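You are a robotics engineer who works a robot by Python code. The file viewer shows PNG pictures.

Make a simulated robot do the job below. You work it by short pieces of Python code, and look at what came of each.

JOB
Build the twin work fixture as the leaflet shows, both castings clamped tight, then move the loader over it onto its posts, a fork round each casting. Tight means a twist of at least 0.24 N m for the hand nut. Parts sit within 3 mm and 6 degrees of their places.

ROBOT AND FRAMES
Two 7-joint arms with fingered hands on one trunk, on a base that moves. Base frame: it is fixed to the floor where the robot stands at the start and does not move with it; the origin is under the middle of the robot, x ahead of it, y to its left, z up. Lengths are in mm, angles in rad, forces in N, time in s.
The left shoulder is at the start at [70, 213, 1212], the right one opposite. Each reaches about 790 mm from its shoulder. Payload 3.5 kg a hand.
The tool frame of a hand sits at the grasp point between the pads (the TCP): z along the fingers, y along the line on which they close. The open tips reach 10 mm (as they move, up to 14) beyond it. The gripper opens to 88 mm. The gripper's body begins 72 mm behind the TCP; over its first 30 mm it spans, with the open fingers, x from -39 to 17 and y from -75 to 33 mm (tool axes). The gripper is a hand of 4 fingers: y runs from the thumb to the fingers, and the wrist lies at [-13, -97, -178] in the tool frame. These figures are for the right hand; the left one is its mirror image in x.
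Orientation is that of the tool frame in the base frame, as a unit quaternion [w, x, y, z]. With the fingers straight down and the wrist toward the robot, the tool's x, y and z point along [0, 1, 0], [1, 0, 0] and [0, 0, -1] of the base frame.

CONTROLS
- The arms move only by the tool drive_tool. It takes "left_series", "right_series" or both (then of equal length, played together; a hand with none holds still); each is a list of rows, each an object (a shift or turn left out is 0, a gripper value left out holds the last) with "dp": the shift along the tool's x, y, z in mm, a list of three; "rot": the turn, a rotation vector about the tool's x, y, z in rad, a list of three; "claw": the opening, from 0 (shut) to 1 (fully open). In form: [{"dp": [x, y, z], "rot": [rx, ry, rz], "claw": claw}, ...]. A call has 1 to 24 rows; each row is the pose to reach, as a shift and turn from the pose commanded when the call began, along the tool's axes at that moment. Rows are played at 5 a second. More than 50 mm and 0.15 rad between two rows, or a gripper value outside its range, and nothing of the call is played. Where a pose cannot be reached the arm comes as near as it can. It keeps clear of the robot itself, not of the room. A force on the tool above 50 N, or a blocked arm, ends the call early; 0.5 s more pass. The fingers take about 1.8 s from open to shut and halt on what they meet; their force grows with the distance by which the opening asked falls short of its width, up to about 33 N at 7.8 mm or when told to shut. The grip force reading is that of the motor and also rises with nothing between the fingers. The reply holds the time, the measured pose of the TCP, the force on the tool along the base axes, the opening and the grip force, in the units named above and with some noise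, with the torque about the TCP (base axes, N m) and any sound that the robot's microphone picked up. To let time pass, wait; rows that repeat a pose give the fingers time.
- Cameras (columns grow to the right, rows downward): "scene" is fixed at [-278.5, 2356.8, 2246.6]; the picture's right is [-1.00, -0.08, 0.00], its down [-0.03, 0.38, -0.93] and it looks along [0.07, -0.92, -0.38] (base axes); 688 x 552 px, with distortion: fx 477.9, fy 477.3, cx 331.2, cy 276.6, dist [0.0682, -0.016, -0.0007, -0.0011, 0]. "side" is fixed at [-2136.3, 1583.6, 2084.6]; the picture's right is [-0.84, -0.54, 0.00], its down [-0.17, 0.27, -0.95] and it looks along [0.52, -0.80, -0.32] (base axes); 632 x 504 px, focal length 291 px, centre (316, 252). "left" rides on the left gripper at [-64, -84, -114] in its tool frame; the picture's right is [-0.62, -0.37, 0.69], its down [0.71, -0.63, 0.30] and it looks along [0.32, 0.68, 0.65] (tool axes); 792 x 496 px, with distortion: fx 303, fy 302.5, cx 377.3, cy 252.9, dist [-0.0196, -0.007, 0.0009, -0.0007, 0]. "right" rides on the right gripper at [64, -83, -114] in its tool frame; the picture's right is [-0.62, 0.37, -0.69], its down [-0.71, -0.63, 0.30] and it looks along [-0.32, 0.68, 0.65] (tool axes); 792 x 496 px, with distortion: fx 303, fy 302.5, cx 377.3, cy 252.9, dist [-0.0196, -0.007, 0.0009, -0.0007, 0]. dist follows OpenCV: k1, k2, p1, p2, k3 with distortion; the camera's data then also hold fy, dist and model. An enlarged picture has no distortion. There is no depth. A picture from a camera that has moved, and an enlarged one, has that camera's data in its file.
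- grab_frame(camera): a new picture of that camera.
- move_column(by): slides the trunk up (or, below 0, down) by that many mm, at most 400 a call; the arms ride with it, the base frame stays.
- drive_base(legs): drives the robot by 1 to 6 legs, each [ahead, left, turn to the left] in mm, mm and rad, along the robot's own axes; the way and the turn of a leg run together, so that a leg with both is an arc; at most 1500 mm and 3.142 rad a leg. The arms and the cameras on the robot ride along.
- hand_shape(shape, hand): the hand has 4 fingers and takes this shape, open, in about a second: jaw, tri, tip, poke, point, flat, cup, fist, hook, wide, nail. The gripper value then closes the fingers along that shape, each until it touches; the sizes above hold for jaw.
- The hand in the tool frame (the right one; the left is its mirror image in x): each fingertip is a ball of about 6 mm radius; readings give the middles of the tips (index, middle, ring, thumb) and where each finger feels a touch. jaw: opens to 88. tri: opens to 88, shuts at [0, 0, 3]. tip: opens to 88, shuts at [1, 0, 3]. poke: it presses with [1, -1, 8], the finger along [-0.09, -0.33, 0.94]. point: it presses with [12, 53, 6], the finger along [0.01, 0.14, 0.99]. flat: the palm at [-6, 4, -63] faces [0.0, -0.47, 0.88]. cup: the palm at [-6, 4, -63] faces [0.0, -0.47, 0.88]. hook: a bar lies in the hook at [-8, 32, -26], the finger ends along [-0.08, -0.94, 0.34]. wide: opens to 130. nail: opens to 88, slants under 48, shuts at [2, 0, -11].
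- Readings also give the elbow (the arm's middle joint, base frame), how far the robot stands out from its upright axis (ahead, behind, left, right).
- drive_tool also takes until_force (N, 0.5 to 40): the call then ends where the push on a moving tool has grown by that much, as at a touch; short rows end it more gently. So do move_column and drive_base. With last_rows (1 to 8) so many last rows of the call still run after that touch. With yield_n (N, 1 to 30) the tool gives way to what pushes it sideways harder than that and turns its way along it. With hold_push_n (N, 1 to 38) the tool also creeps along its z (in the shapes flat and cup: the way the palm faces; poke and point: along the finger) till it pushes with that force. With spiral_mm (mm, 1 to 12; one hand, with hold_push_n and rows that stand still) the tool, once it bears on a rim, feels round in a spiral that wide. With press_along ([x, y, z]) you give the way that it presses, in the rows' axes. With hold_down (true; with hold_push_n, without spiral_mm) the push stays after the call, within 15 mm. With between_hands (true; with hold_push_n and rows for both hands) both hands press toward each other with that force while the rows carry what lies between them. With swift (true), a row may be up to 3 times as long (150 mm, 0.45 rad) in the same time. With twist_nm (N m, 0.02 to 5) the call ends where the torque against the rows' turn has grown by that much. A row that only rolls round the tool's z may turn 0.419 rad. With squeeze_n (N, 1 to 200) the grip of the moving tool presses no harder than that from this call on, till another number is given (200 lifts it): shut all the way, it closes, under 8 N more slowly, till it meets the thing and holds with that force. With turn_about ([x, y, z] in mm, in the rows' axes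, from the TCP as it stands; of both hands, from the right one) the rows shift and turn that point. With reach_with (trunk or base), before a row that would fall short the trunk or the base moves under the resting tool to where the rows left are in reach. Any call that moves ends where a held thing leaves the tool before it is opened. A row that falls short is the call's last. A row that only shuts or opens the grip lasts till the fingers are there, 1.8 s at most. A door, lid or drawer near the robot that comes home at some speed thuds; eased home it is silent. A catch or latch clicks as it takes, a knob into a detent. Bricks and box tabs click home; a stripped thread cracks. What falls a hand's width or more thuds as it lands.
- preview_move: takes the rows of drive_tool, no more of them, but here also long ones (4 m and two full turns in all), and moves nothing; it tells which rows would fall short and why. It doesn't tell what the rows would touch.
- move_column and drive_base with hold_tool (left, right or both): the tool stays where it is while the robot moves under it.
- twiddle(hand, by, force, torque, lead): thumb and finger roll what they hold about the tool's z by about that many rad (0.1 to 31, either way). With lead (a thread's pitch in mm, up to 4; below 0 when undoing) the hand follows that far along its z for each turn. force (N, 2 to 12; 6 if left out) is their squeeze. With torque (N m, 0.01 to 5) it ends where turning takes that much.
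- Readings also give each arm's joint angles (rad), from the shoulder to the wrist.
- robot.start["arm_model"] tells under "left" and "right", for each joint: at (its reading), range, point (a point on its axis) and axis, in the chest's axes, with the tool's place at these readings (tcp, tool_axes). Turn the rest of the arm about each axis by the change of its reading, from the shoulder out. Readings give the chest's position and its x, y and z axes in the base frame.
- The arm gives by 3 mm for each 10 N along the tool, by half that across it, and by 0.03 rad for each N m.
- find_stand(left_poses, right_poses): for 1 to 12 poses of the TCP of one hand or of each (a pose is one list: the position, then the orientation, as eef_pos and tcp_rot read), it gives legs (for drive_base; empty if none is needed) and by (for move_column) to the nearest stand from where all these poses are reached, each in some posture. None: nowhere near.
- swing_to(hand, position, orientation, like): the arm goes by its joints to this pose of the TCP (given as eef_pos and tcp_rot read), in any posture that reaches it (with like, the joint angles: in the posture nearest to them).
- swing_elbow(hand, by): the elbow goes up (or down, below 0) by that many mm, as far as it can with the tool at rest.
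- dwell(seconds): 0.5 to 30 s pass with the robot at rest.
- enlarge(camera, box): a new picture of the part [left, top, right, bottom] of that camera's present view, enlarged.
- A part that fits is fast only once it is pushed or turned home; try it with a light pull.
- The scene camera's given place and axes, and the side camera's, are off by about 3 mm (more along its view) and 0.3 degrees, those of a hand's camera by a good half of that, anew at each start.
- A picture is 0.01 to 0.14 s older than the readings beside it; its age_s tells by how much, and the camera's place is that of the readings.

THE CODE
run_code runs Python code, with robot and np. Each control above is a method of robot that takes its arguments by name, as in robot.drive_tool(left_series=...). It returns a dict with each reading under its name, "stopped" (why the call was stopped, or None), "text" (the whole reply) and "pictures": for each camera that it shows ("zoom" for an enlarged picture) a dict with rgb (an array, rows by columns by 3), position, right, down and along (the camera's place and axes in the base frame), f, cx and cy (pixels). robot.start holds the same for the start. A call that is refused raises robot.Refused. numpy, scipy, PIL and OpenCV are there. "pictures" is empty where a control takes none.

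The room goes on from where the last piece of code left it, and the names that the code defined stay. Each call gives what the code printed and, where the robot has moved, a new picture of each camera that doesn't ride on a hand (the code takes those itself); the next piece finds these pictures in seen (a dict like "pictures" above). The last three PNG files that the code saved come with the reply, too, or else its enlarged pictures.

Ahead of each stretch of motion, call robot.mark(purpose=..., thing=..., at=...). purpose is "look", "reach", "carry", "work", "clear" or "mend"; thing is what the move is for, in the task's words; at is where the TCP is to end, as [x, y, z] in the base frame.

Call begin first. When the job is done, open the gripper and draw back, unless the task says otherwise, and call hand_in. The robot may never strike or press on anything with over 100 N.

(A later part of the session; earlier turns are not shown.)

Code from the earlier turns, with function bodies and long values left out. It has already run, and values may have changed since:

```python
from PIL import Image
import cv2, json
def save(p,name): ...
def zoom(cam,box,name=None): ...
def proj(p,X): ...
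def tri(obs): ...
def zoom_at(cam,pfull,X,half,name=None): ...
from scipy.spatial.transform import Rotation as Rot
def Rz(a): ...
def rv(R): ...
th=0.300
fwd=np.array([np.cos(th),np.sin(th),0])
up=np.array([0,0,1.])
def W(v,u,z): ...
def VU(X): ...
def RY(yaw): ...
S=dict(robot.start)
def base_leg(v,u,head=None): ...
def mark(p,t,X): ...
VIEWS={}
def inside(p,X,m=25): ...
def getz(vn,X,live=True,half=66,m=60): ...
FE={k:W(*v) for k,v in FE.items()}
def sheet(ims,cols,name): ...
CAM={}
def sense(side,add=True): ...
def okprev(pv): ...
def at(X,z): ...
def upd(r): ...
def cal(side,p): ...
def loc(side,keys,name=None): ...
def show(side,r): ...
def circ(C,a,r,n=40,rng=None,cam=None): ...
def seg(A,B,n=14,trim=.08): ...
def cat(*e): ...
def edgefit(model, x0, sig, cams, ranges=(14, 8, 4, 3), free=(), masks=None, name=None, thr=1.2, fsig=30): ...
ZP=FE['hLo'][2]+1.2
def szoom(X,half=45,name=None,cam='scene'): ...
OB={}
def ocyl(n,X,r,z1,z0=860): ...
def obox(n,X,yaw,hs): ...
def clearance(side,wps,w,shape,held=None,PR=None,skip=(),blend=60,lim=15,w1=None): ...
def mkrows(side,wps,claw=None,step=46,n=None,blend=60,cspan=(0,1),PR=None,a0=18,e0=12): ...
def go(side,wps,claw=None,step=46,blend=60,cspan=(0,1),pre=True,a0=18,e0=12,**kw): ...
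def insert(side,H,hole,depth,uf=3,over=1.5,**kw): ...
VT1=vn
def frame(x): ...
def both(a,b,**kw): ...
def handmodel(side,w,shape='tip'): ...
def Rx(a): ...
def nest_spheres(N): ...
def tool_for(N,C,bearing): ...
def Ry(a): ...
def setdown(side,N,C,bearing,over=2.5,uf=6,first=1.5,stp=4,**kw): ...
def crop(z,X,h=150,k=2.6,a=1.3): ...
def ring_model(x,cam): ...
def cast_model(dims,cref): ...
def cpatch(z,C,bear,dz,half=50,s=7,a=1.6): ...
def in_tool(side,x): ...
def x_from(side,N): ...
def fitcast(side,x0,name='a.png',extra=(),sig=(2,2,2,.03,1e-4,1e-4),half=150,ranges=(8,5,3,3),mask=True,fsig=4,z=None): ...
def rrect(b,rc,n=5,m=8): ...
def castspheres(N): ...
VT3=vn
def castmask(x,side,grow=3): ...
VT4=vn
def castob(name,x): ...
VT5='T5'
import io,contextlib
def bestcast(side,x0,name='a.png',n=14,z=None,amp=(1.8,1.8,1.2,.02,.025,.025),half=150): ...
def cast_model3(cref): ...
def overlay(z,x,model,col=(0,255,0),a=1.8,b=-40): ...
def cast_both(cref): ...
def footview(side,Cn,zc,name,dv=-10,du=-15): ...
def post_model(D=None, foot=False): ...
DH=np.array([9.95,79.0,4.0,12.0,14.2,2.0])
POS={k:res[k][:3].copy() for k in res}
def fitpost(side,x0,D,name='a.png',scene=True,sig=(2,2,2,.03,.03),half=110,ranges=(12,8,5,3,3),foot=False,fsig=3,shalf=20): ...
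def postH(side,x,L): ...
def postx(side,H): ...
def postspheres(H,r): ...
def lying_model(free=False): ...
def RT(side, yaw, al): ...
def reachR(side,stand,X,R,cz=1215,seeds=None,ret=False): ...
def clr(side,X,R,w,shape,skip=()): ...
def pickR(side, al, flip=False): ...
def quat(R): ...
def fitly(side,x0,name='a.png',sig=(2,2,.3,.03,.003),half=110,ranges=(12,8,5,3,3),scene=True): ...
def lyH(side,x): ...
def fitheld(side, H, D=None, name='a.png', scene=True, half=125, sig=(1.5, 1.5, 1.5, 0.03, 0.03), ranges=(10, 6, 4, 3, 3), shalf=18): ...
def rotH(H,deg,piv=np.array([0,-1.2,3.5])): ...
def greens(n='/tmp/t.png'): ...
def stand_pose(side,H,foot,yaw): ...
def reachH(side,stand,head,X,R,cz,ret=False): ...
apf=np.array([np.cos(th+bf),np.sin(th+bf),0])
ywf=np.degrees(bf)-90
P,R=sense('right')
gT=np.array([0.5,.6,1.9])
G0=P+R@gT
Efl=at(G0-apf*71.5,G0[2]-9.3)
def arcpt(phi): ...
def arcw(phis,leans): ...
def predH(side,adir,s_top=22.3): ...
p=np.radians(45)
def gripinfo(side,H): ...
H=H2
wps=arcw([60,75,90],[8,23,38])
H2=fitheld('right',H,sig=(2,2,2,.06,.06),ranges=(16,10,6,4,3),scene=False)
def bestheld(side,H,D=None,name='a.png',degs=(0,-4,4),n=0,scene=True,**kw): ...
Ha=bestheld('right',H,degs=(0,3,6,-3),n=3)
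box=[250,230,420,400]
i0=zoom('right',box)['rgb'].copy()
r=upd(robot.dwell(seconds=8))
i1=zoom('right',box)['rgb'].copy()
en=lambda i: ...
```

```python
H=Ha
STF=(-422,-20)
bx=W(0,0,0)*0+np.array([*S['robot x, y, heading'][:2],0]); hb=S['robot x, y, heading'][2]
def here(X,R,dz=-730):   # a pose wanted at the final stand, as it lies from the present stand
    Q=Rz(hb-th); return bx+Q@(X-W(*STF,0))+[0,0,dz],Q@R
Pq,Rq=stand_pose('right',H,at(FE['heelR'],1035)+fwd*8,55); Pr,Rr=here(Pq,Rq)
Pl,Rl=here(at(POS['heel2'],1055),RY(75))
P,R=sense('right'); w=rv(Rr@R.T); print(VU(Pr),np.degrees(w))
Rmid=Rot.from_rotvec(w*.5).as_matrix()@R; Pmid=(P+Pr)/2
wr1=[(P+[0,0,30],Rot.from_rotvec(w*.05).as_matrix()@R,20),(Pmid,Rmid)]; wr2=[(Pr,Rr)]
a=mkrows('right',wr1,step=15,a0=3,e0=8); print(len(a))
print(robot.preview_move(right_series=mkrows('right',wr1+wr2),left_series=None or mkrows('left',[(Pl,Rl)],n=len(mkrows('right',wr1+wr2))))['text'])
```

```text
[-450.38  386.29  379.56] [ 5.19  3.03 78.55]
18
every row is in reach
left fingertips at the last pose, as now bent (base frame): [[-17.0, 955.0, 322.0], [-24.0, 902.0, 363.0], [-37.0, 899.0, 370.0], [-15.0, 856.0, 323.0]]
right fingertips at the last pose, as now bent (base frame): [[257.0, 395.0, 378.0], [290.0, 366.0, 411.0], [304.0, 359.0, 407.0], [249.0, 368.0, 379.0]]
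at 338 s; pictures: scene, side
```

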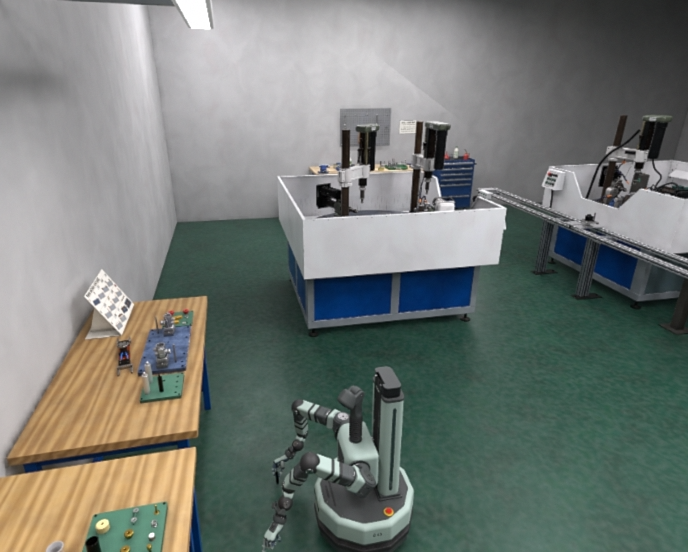

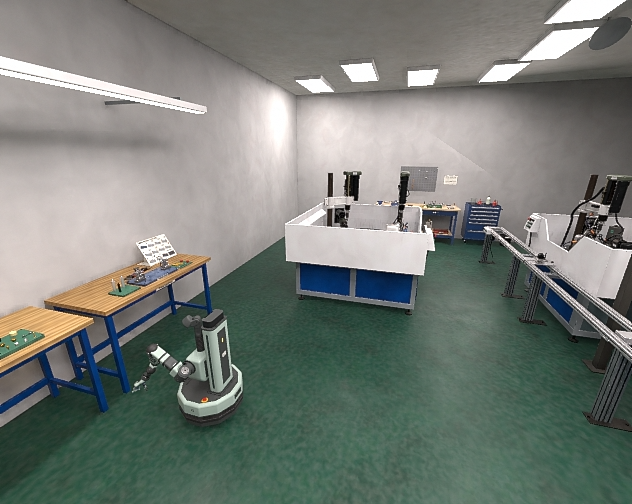

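```python
mark('mend','heel post from the floor',at(FE['heelR'],960))
a=mkrows('right',wr1[:1]+wr2,step=23,a0=3,e0=4); print(len(a))
bl=mkrows('left',[(Pl,Rl)],claw=40/88,n=len(a))
pv=robot.preview_move(left_series=bl,right_series=a); print(pv['text'][:40])
if okprev(pv):
    r=both(bl,a); print(S['right_fingertips'])
    H2=fitheld('right',H,sig=(1.5,1.5,1.5,.05,.05),ranges=(14,10,6,4,3),scene=False); gripinfo('right',H2)
```

```text
25
Traceback (most recent call last):
  File "code165", line 5, in <module>
    pv=robot.preview_move(left_series=bl,right_series=a); print(pv['text'][:40])
Refused: the rows must be a list of 1 to 24 entries
at 338 s; pictures: none, as the robot has not moved
```

```python
a=mkrows('right',wr1[:1]+wr2,step=24.5,a0=3,e0=4); print(len(a))
bl=mkrows('left',[(Pl,Rl)],claw=40/88,n=len(a))
pv=robot.preview_move(left_series=bl,right_series=a); print(pv['text'][:40])
if okprev(pv):
    r=both(bl,a); print(S['right_fingertips'])
    H2=fitheld('right',H,sig=(1.5,1.5,1.5,.05,.05),ranges=(14,10,6,4,3),scene=False); gripinfo('right',H2)
```

```text
24
every row is in reach
left fingertips at
left vuz [-553.99  967.67  324.74] yaw 74.1 tilt [-0.09 -0.07] F [ 0.39 -0.43 -0.3 ] M [0.02, 0.0, 0.03] w 39.0 gf 0.0 stop: None t 346.4
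right vuz [-452.33  385.28  379.83] yaw 53.9 tilt [-31.7   23.49] F [-0.88 -0.46 -2.6 ] M [0.0, -0.01, 0.01] w 18.0 gf 9.3 stop: None t 346.4
    right_touch : [[-0.3, 10.7, 3.5], None, None, [-0.3, -8.7, 2.2]]
[[0.3, 13.7, 2.5], [-7.8, -2.4, -47.8], [-21.2, -3.6, -55.9], [-0.4, -13.6, 0.9]]
mid [-452.48  387.62  359.76] axis(v,u,z) [-0.01 -0.01  1.  ] foot [-452.12  388.21  305.26] | in tool: mid [-12.74   1.67  15.59] d [-0.1   0.63 -0.07] turn deg [-0.31 -0.04 -0.3 ] sd [0.04 0.27 0.41] [0.12 0.05] []
alpha 43.5 side tilt 0.3 tips below shoulder 20.7 off axis index 0.5 thumb -1.2
at 346 s; pictures: scene, side, a.png
```

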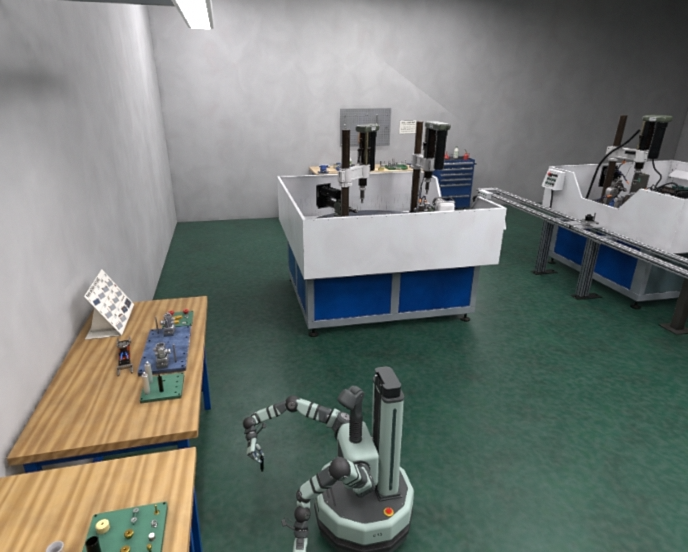

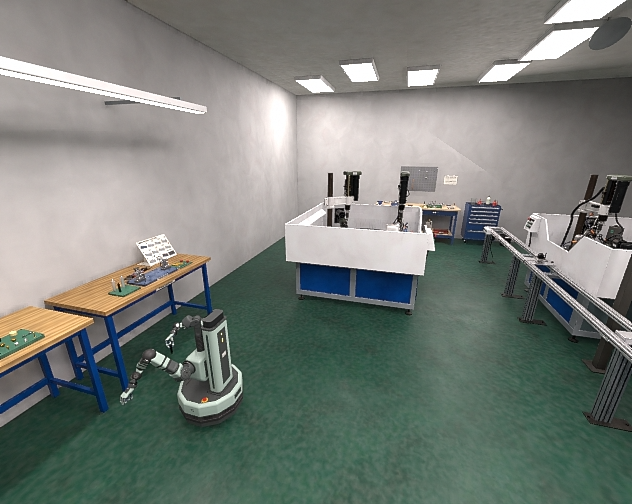

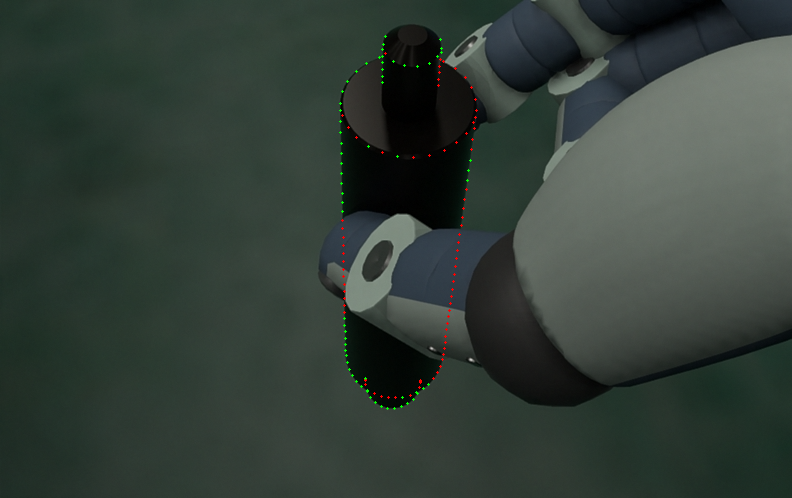

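```python
H=H2
r=upd(robot.move_column(by=365)); print(r['stopped'],S.get('right_touch'))
if r['stopped'] is None:
    r=upd(robot.move_column(by=365)); print(r['stopped'],S['chest position']); show('left',r); show('right',r)
    H2=fitheld('right',H,sig=(1.5,1.5,1.5,.05,.05),ranges=(14,10,6,4,3),scene=False); gripinfo('right',H2); print(S['left_elbow'],S['right_elbow'],S['stands out'])
```

```text
None [[0.8, 10.1, 3.1], None, None, [1.5, -9.2, 2.3]]
None [-285.9, 380.8, 1216.8]
left vuz [-553.34  966.45 1053.66] yaw 74.2 tilt [-0.09 -0.06] F [0.32 0.01 0.  ] M [-0.03, 0.01, -0.03] w 39.0 gf 0.1 stop: None t 356.4
right vuz [-450.62  385.72 1109.97] yaw 53.8 tilt [-31.72  23.51] F [-0.38 -0.2  -2.1 ] M [0.05, -0.04, -0.01] w 15.7 gf 8.6 stop: None t 356.4
    right_touch : [[-0.4, 11.7, 2.8], None, None, [1.4, -9.2, 2.2]]
mid [-451.34  387.72 1089.94] axis(v,u,z) [0.02 0.01 1.  ] foot [-452.17  387.19 1035.45] | in tool: mid [-12.53   1.07  15.74] d [ 0.21 -0.6   0.15] turn deg [1.18 0.28 1.12] sd [0.04 0.29 0.44] [0.14 0.04] []
alpha 43.2 side tilt -1.3 tips below shoulder 21.4 off axis index 0.4 thumb -1.2
[-188.7, 763.8, 1446.6] [115.6, 140.2, 1298.5] [630.0, 265.0, 470.0, 424.0]
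at 356 s; pictures: scene, side, a.png
```

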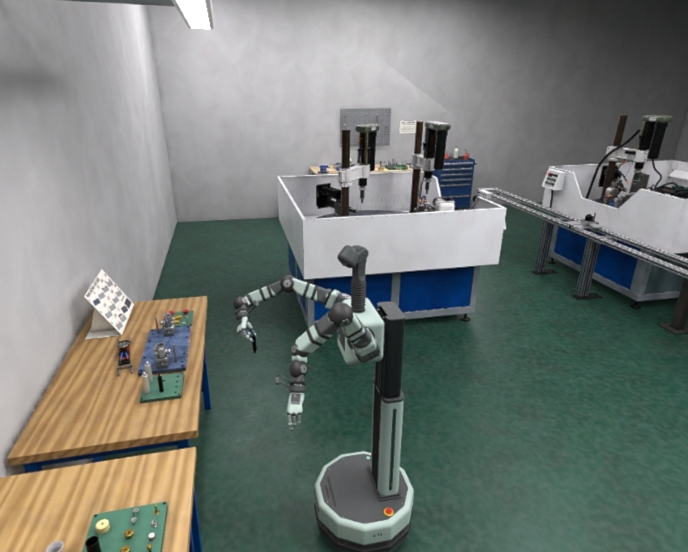

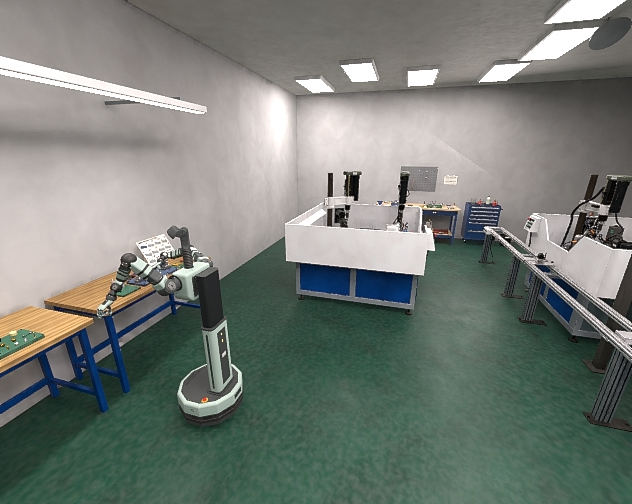

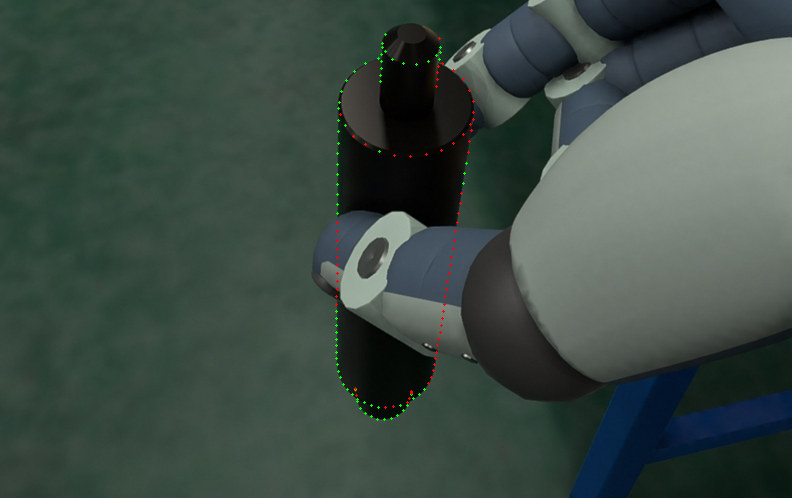

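```python
H=H2
r=upd(robot.drive_base(legs=[base_leg(*STF)],until_force=15)); print(r['stopped'],VU(np.array([*S['robot x, y, heading'][:2],0])),S['robot x, y, heading']); show('left',r); show('right',r)
vn=loc('right',['bNR','bFR','bNr','bFr','heelR','postR','postL','bNl','bFl'],'b.png'); save(VIEWS[vn]['full'],'c.png')
H2=fitheld('right',H,sig=(1.5,1.5,1.5,.05,.05),ranges=(14,10,6,4,3),scene=True); gripinfo('right',H2)
```

```text
None [-426.27  -16.36    0.  ] [398.6, 4.4, 0.3]
left vuz [ -13.37  411.92 1053.71] yaw 74.9 tilt [-0.12 -0.04] F [0.58 0.87 0.4 ] M [0.02, 0.01, 0.0] w 39.0 gf 0.0 stop: None t 372.3
right vuz [  96.92 -167.91 1109.15] yaw 54.7 tilt [-32.    23.11] F [-0.35  0.21 -2.5 ] M [-0.04, -0.01, 0.01] w 15.6 gf 8.7 stop: None t 372.3
    right_touch : [[-0.3, 10.3, 2.4], None, None, [0.3, -8.9, 2.2]]
Traceback (most recent call last):
  File "code168", line 4, in <module>
    vn=loc('right',['bNR','bFR','bNr','bFr','heelR','postR','postL','bNl','bFl'],'b.png'); save(VIEWS[vn]['full'],'c.png')
  File "code34", line 45, in loc
    vn=side[0].upper()+str(len(VIEWS)+10); newview(side,vn); observe(vn,keys,name); pnp(vn); return vn
                                                             ~~~~~~~^^^^^^^^^^^^^^
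  File "code34", line 25, in observe
    X=FE[k]; zc=cz(vn,X,m=70)
                ~~^^^^^^^^^^^
TypeError: 'int' object is not callable
at 372 s; pictures: scene, side
```

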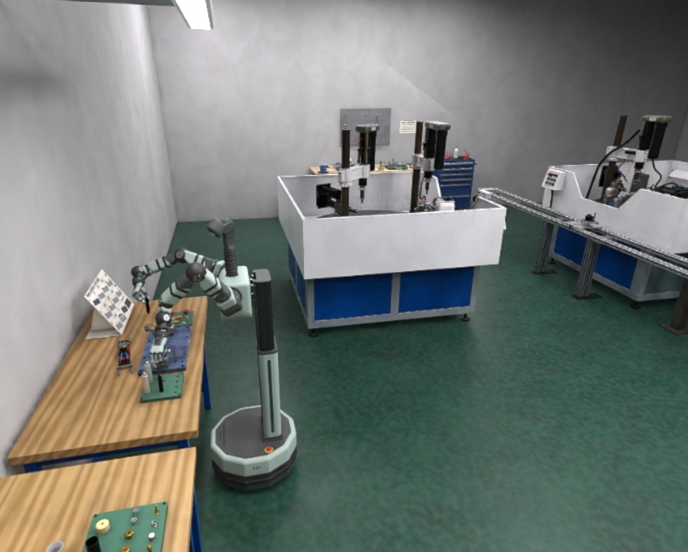

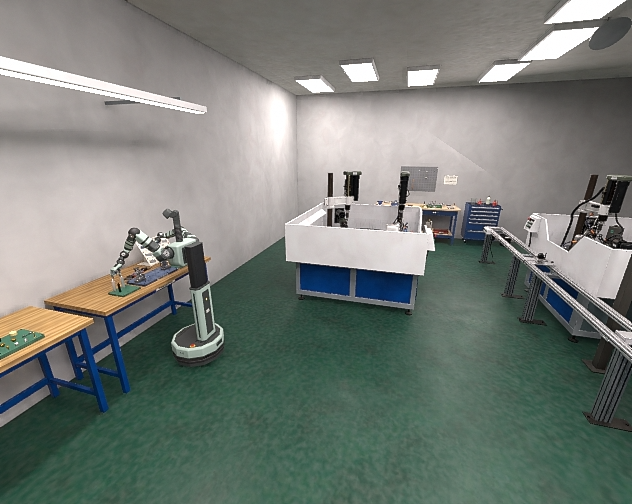

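```python
def cz(vn,X,live=True,m=40,half=66):
    z=getz(vn,X,live,half=half,m=m); return None if z is None else cal(VIEWS[vn]['side'],z)
print([n for n in ['at','up','tri','lab','cal','hz','go','line','grip','pick','pose','rv','ik','fk','dist','perp','ray','adj','seg','cat','cyl','circ','proj','frame','align','chain','margin','curve','profile','inside','patch'] if n!='up' and not callable(globals()[n])])
vn=loc('right',['bNR','bFR','bNr','bFr','heelR','postR','postL','bNl','bFl'],'b.png'); save(VIEWS[vn]['full'],'c.png')
H2=fitheld('right',H,sig=(1.5,1.5,1.5,.05,.05),ranges=(14,10,6,4,3),scene=True); gripinfo('right',H2)
```

```text
[]
R63 corr [ 0.13  1.88  1.83 -0.37 -0.24 -0.19] {'bNr': 0.12, 'heelR': 0.27, 'postR': 0.14, 'postL': 0.18, 'bNl': 0.27, 'bFl': 0.23}
mid [  96.02 -165.65 1088.6 ] axis(v,u,z) [ 0.   -0.01  1.  ] foot [  95.83 -165.33 1034.1 ] | in tool: mid [-13.02   1.14  16.41] d [-0.48  0.07  0.67] turn deg [-0.71 -0.   -0.66] sd [0.04 0.21 0.34] [0.1  0.04] [ 0.57 -5.07]
alpha 43.2 side tilt -0.3 tips below shoulder 20.5 off axis index 0.2 thumb -0.2
at 372 s; pictures: b.png, c.png, a.png
```

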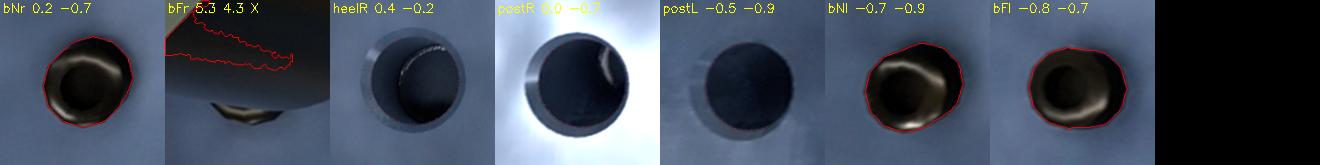

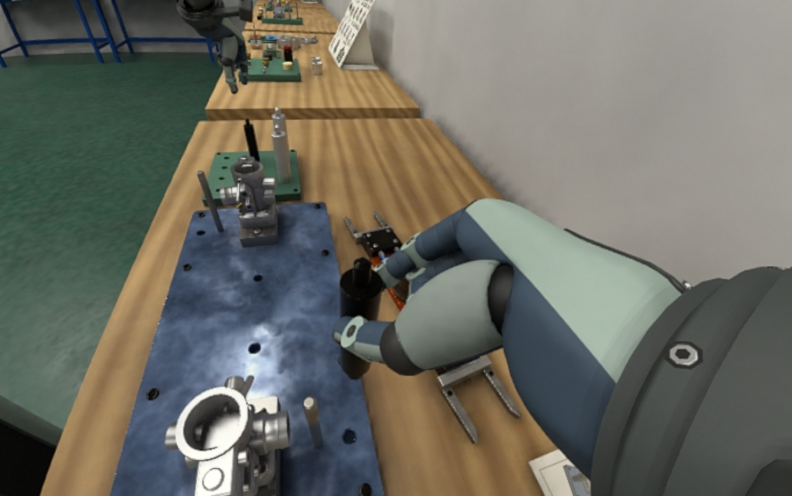

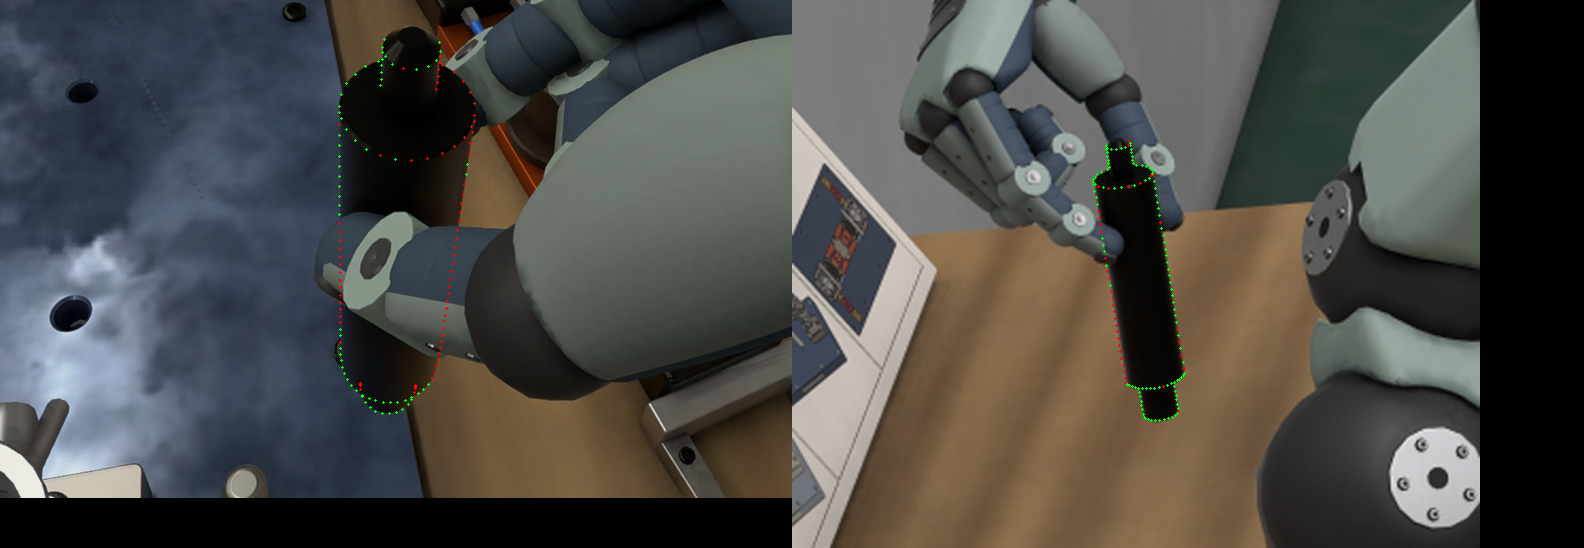

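```python
H=H2; VT8=vn
for X in(W(30,-169,985),FE['studR'],W(230,-150,900),W(0,167,980)): VIEWS[VT8]['zooms'].append(zoom_at('right',VIEWS[VT8]['full'],X,80))
Ph,Rh=stand_pose('right',H,at(FE['heelR'],ZP+5),60)
wps=[(Ph+[0,0,60],Rh,30),(Ph,Rh)]
clearance('right',wps+[(Ph-[0,0,20],Rh)],18,'tip',held=postspheres(H,10),lim=40,skip=('plate','bench'))
r=go('right',wps,step=14,a0=3,e0=3)
vn=loc('right',['bNR','bFR','bNr','bFr','postR','postL','bNl','bFl'],'b.png'); save(VIEWS[vn]['full'],'c.png')
H2=fitheld('right',H,sig=(1.5,1.5,1.5,.05,.05),ranges=(14,10,6,4,3),scene=True); gripinfo('right',H2); print(VU(FE['heelR']))
```

```text
clearance {'studR': (15.0, '60%', 'held'), 'castR_spg': (35.7, '87%', [0, -14, 2])}
right vuz [  92.96 -169.95  983.74] yaw 60.1 tilt [-33.89  19.85] F [ 0.69  0.2  -3.  ] M [0.0, -0.04, 0.02] w 15.8 gf 9.0 stop: None t 375.7
    right_touch : [[-0.1, 10.1, 3.1], None, None, [-0.5, -9.5, 1.8]]
R64 corr [-0.18  2.51  1.13 -0.09  1.07 -0.11] {'bFR': 0.18, 'postR': 0.07, 'postL': 0.13, 'bNl': 0.18, 'bFl': 0.11}
mid [  92.5  -168.26  961.2 ] axis(v,u,z) [-0.01  0.01  1.  ] foot [  92.9  -168.71  906.7 ] | in tool: mid [-13.63   1.71  17.19] d [-0.61  0.57  0.78] turn deg [ 0.23 -0.64  0.21] sd [0.05 0.23 0.36] [0.12 0.04] [ 0.54 -5.8 ]
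alpha 43.8 side tilt -0.6 tips below shoulder 19.5 off axis index -0.1 thumb -0.5
[  92.8  -169.4   901.08]
at 376 s; pictures: scene, side, b.png, c.png, a.png
```

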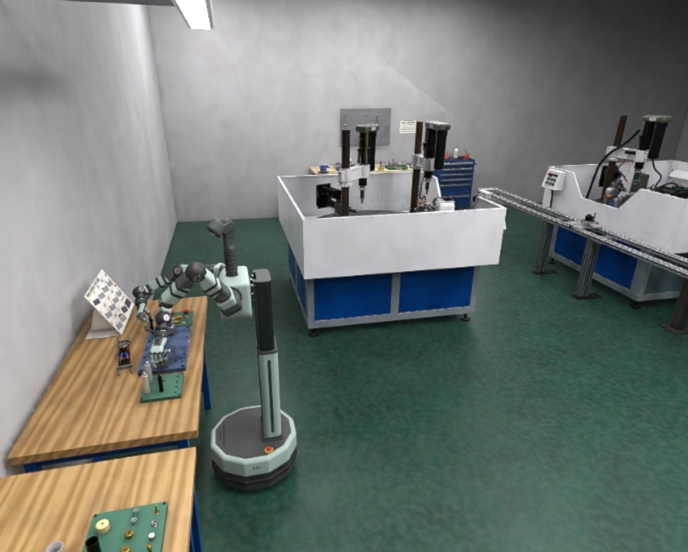

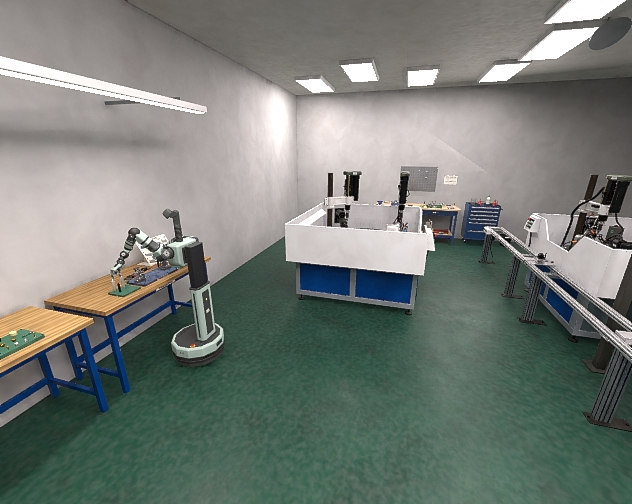

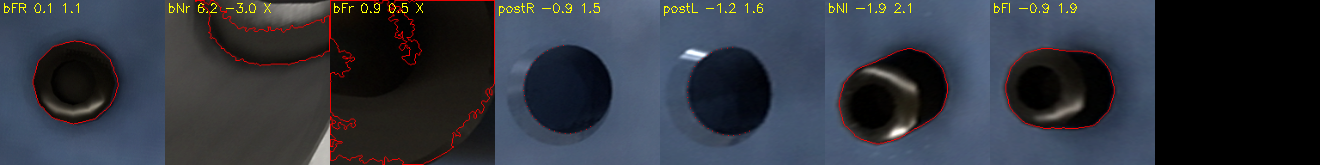

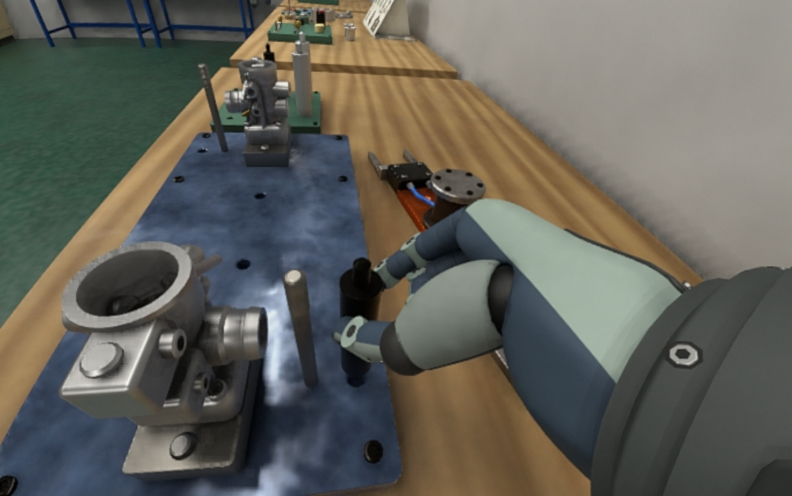

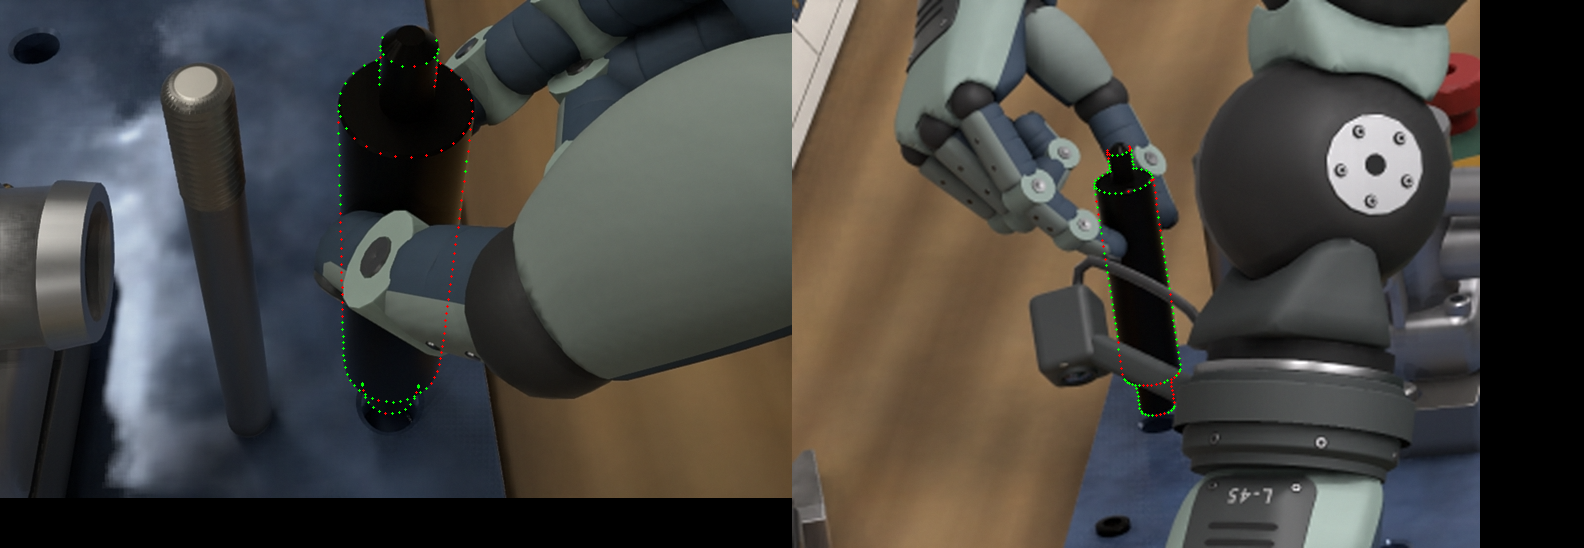

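```python
Hm={k:(H[k]+H2[k])/2 for k in H2}; Hm['a']/=np.linalg.norm(Hm['a']); H=Hm
r=insert('right',H,FE['heelR'],15,uf=3,over=1.5); print(S['right_fingertips'])
vn=loc('right',['bFR','postR','postL','bNl','bFl'],None)
H2=fitheld('right',H,sig=(1.5,1.5,1.5,.05,.05),ranges=(14,10,6,4,3),scene=True); gripinfo('right',H2)
```

```text
shift [ 0.49 -0.93 -2.96] rot deg 0.28332541777165415
right vuz [  93.71 -172.52  962.69] yaw 60.1 tilt [-33.89  19.85] F [ 0.13 -0.25 -1.8 ] M [-0.01, -0.02, 0.0] w 15.8 gf 9.3 stop: None t 377.4
    right_touch : [[0.5, 9.7, 3.1], None, None, [-0.2, -8.8, 2.0]]
bottom below plate top 15.436753898715779
[[0.1, 13.5, 2.8], [-7.8, -2.4, -47.8], [-21.2, -3.6, -55.9], [0.0, -14.2, 2.3]]
R65 corr [ 0.04  2.02  1.37 -0.95  0.54 -0.33] {'bFR': 0.18, 'postR': 0.01, 'postL': 0.07, 'bNl': 0.22, 'bFl': 0.17}
mid [  92.46 -170.39  940.93] axis(v,u,z) [-0.01 -0.02  1.  ] foot [  93.13 -169.5   886.44] | in tool: mid [-13.5    1.83  16.91] d [-0.18  0.4   0.1 ] turn deg [-0.84  0.11 -0.8 ] sd [0.06 0.24 0.37] [0.12 0.05] [ 0.9  -4.38]
alpha 43.4 side tilt 0.7 tips below shoulder 19.7 off axis index 0.2 thumb -0.2
at 377 s; pictures: scene, side, a.png
```

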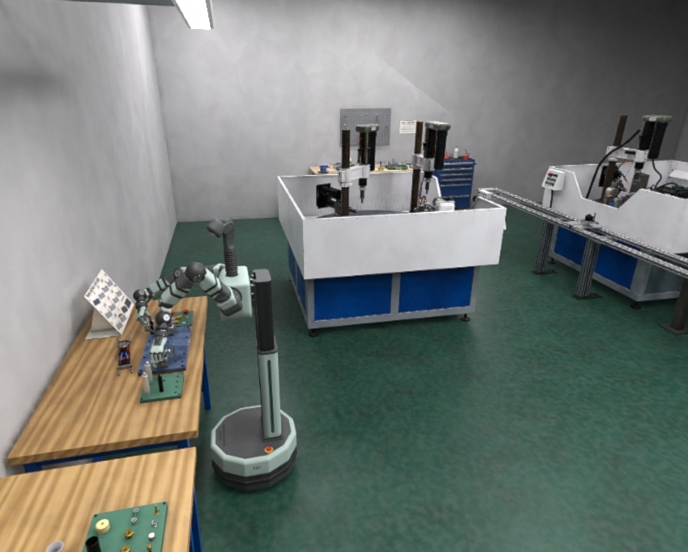

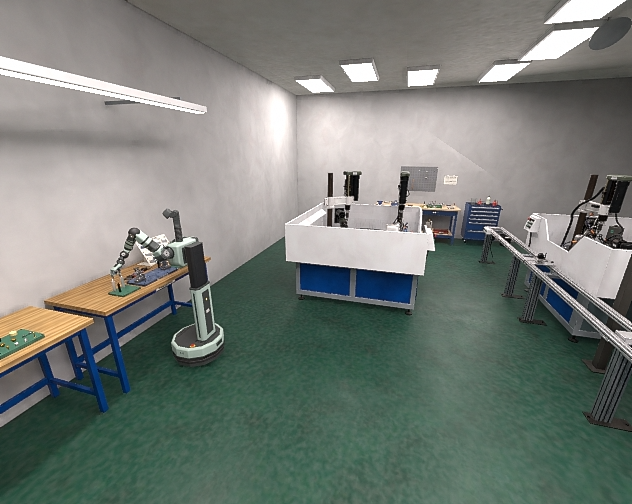

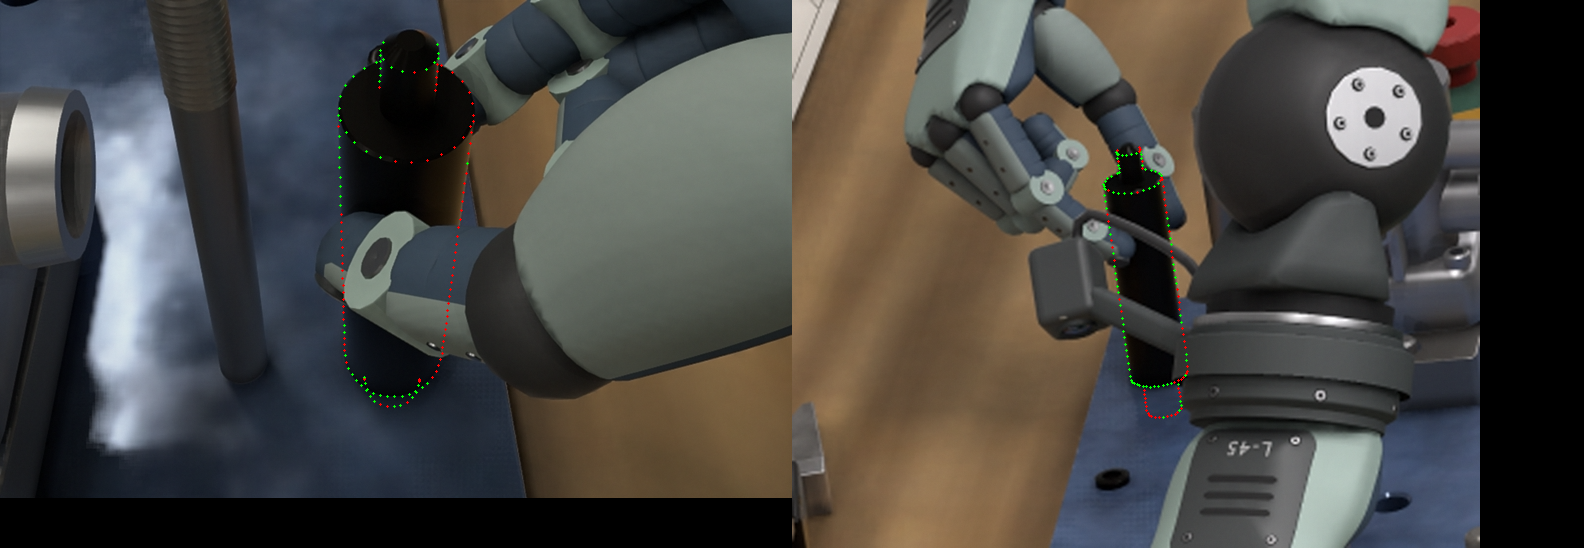

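```python
def strap_model(D=None,cref=None):
    # x: centre of the big hole on the top face, bearing of the nose, tilts; D: half width, back, nose, taper start, nose half width, height, r big, r small, spacing
    def m(x,cam):
        C,R=frame(x); d=x[6:] if D is None else D; C0,R0=cref; hw,bk,ns,tp,nw,hh,rb,rs,sp=d
        c=np.array([(-bk,hw),(-bk,-hw),(tp,-hw),(ns,-nw),(ns,nw),(tp,hw)]); c0=np.array([(-42,12.5),(-42,-12.5),(20,-12.5),(34,-8),(34,8),(20,12.5)]); dc=R0.T@(cam-C0); e=[]
        for i in range(6):
            A,B=c[i],c[(i+1)%6]; A0,B0=c0[i],c0[(i+1)%6]; t=B0-A0; n=np.array([t[1],-t[0]])/np.linalg.norm(t); k=max(5,int(np.linalg.norm(t)/2.2))
            e.append(seg(C+R@[*A,0],C+R@[*B,0],k))
            if (dc[:2]-A0)@n>.12*dc[2]: e.append(seg(C+R@[*A,-hh],C+R@[*B,-hh],k))
        e+=[circ(C,R[:,2],rb,24),circ(C-R[:,0]*sp,R[:,2],rs,20)]
        return cat(*e)
    return m
def vz(vn,X,m=60):
    z=None
    V=VIEWS[vn]; best=None
    for zz in V['zooms']:
        if inside(zz,X,m):
            u=proj(zz,X)[0]; sc=np.hypot(u[0]-396,(u[1]-248)*1.6)
            if best is None or sc<best[0]: best=(sc,zz)
    return None if best is None else cal(V['side'],best[1])
for vn_ in(VT1,VT3,VT4,VT5): print(vn_,VU(VIEWS[vn_]['full']['position']),len(VIEWS[vn_]['zooms']))
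f3=cal('right',VIEWS[VT3]['full']); f5=cal('right',VIEWS[VT5]['full'])
for nm,a3,a5 in(('A big',(153,421),(84,342)),('A small',(141,372),(65,301)),('B big',(250,395),(183,320)),('B small',(223,364),(151,293)),('nut',(347,412),(288,332)),('washer',(287,463),(230,378))):
    X,e=tri([(f3,*a3),(f5,*a5)]); print(nm,VU(X),e)
```

```text
L27 [ -96.9  -172.15 1056.8 ] 12
R47 [  32.68 -280.8  1134.  ] 6
R49 [ -89.37 -117.33 1118.4 ] 5
T5 [ -27.06 -294.24 1171.6 ] 14
A big [  -3.6  -311.77  898.95] [0.01, 0.01]
A small [  25.45 -314.08  898.86] [0.2, 0.2]
B big [ -19.56 -366.9   899.31] [0.16, 0.16]
B small [   8.85 -357.33  900.04] [0.02, 0.02]
nut [ -73.4  -432.85  906.24] [0.38, 0.38]
washer [ -79.   -376.38  893.74] [0.13, 0.13]
at 377 s; pictures: none, as the robot has not moved
```

```python
f1=cal('right',VIEWS[VT1]['full']); STR={}
for nm,X,bear in(('A',W(-3.6,-311.8,899),175.5),('B',W(-19.6,-366.9,899),198.6)):
    cams=[c for c in(vz(VT5,X),vz(VT3,X),vz(VT1,X)) if c is not None]
    if nm=='A': cams[0]=cal('right',VIEWS[VT5]['zooms'][12])
    else: cams[0]=cal('right',VIEWS[VT5]['zooms'][13])
    x0=np.array([*X,np.radians(bear),0,0,12.5,42,34,20,8,12,5.5,4.5,30])
    x,sd=edgefit(strap_model(None,frame(x0)),x0,np.array([2,2,2,.03,1e-4,1e-4,1,2,2,3,1,3,1,1,.1]),cams,free=(1,2),fsig=3,ranges=(14,10,6,4,3),name='a.png' if nm=='A' else 'b.png')
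    print(nm,VU(x[:3]),np.degrees(x[3]),x[6:],edgefit.off.ravel()); STR[nm]=x
```

```text
A [  -4.1  -311.35  899.04] 175.4612403115055 [12.99 42.1  34.16 20.19  8.01 11.15  5.53  4.51 29.96] [-0.   -0.    3.66  0.64  3.2  -2.64]
B [ -19.59 -367.68  898.36] 199.42823968099128 [12.92 41.94 34.25 20.08  7.96 11.4   5.54  4.56 30.06] [-0.   -0.    4.55  0.52  0.22 -5.04]
at 377 s; pictures: a.png, b.png
```

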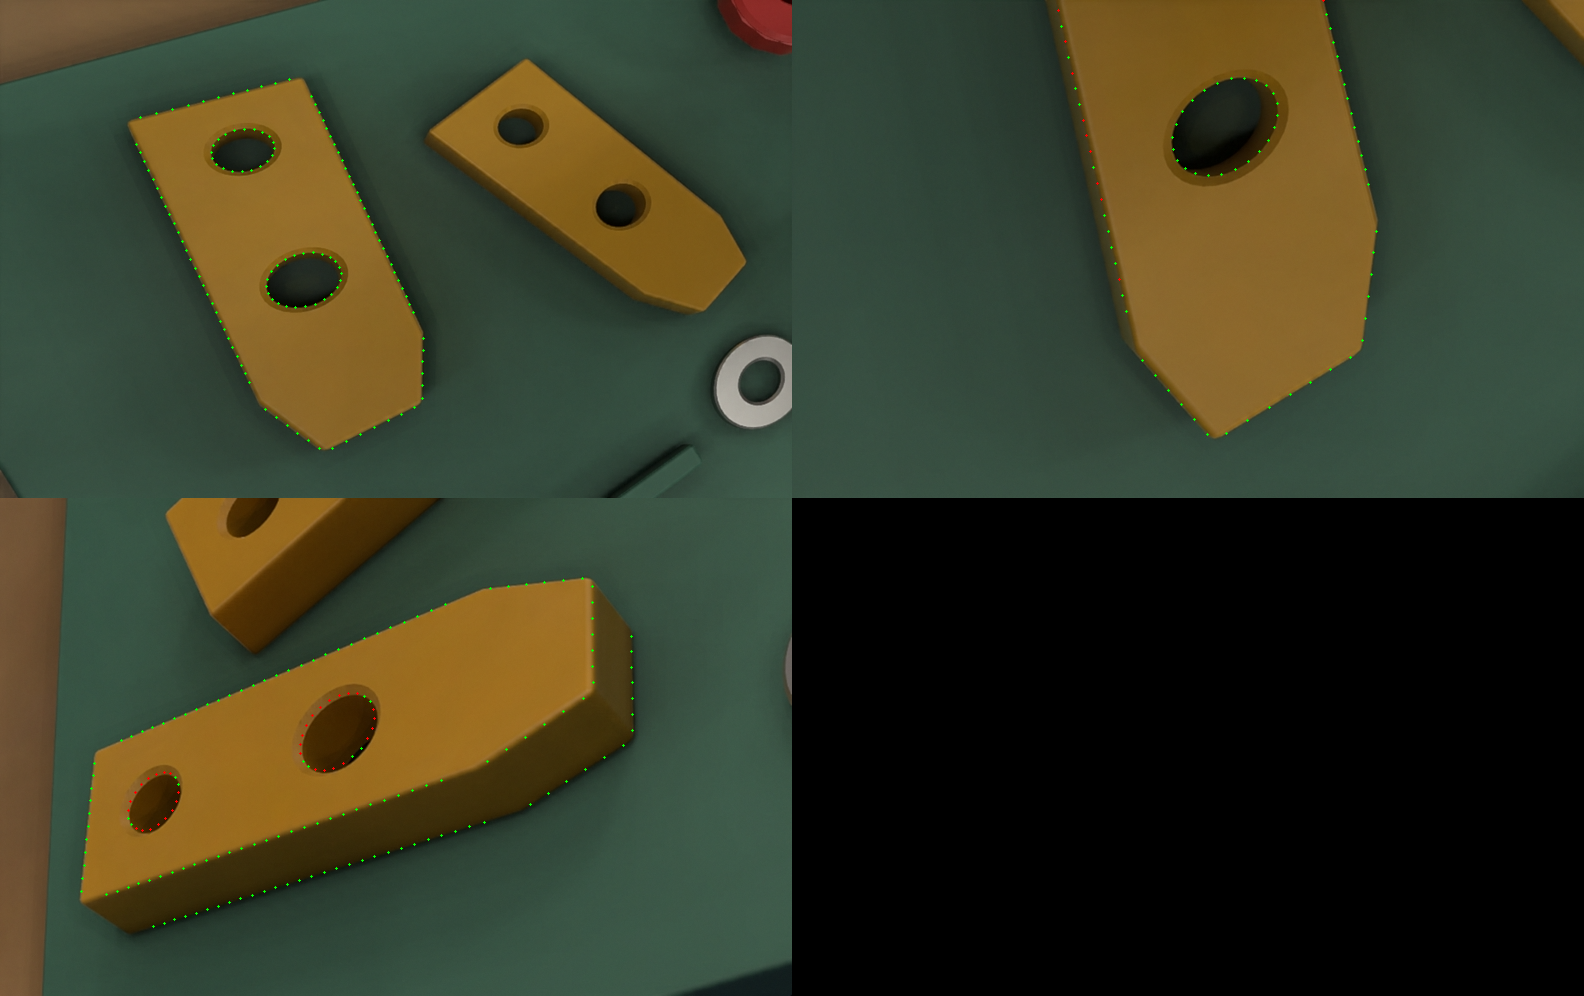

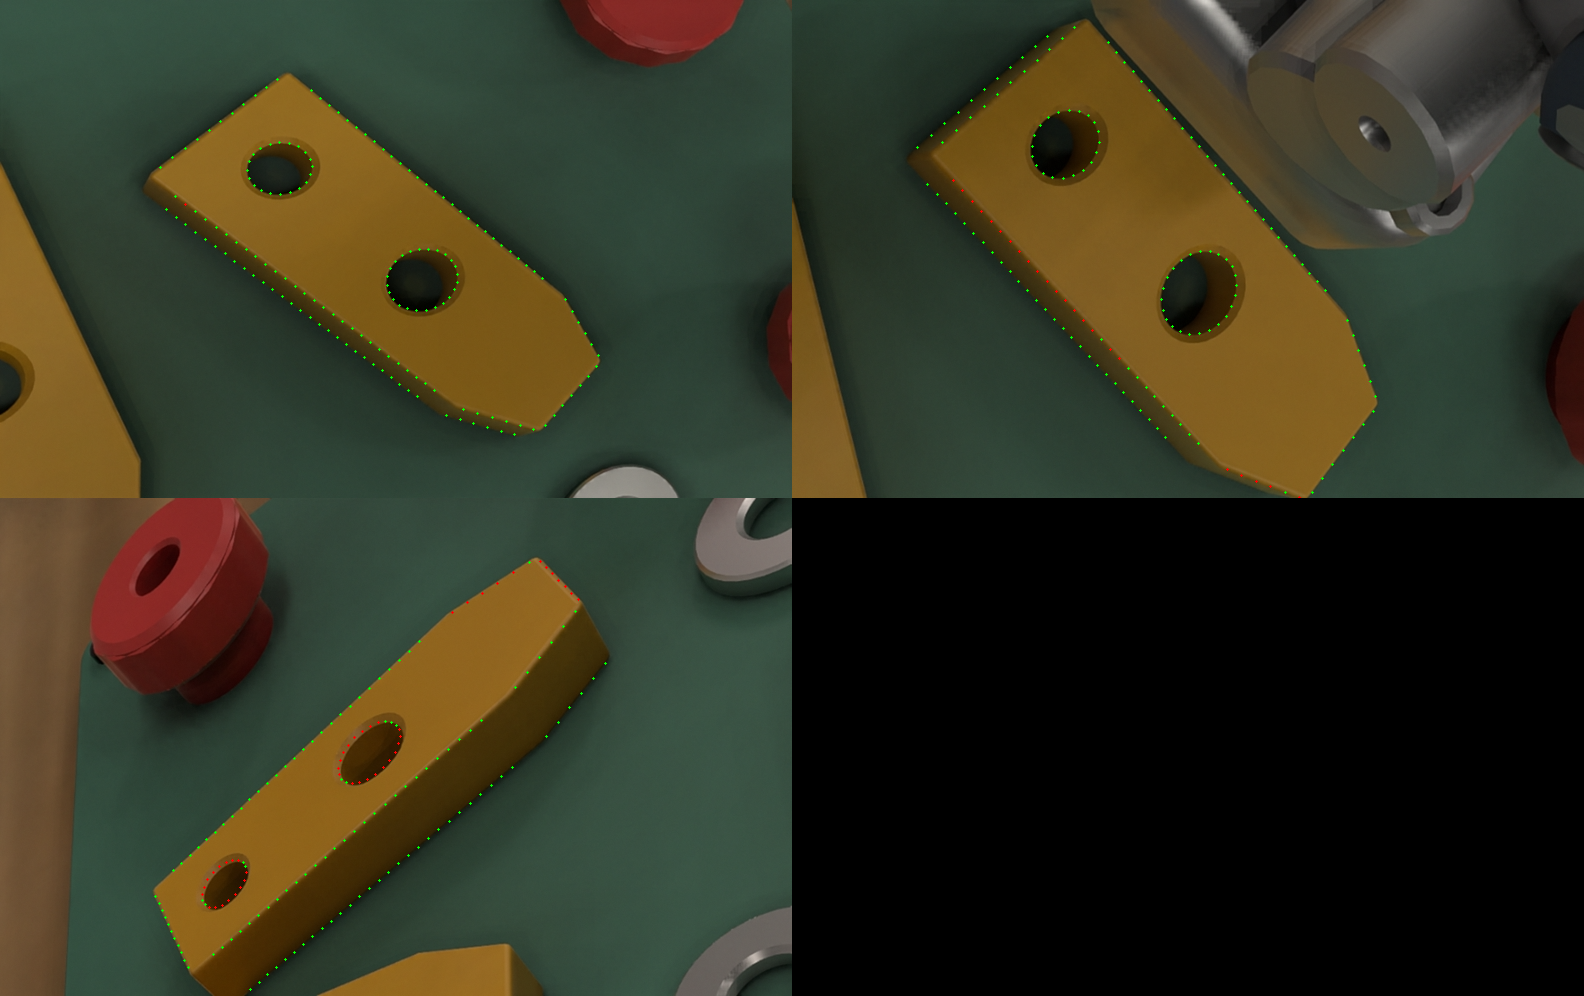

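```python
DS=np.array([13.0,42.05,34.2,20.15,8.0,11.6,5.53,4.53,30.0])
ocyl('heelRp',FE['heelR'],10,ZP+79); ocyl('heelRpin',FE['heelR'],4,ZP+93.5)
OB.pop('straps',None)
for k in STR: C_,R_=frame(STR[k][:6]); obox('strap'+k,C_+R_@[-4,0,-6],np.degrees(STR[k][3]),[38,13,6])
obox('trayR',W(-25,-357,880),0,[88,100,7.5])
P,R=sense('right'); dn=R.T@np.array([0,0,-1.5]); row0={'dp':[float(v) for v in dn]}
CA,RA=frame(STR['A'][:6]); gA=CA+RA@[-4.5,0,0]; Rw=RY(np.degrees(STR['A'][3])-90); Pw=at(gA,935)
wps=[(P-R[:,2]*38,R,20),(W(75,-270,1000),RT('right',72,20),50),(at(gA,965),Rw,30),(Pw,Rw)]
clearance('right',wps,34,'tip',lim=25)
rows=[row0,{**row0,'claw':34/88}]+mkrows('right',wps,a0=10)
pv=robot.preview_move(right_series=rows); print(len(rows),pv['text'][:60])
if okprev(pv):
    mark('clear','heel post',Pw)
    r=upd(robot.drive_tool(right_series=rows)); show('right',r); save(CAM['right'],'a.png')
    save(szoom(at(FE['heelR'],950),18,cam='side'),'b.png')
```

```text
clearance {'studR': (17.3, '0%', [0, -22, 2]), 'heelRp': (3.5, '0%', [0, 22, 2]), 'heelRpin': (9.5, '0%', [0, 22, 2])}
13 every row is in reach
right fingertips at the last pose, as 
right vuz [  -1.18 -309.21  935.26] yaw 85.4 tilt [-0.26  0.05] F [-0.22 -0.04 -0.2 ] M [-0.01, -0.01, -0.03] w 35.1 gf 0.1 stop: None t 381.5
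at 381 s; pictures: scene, side, a.png, b.png
```

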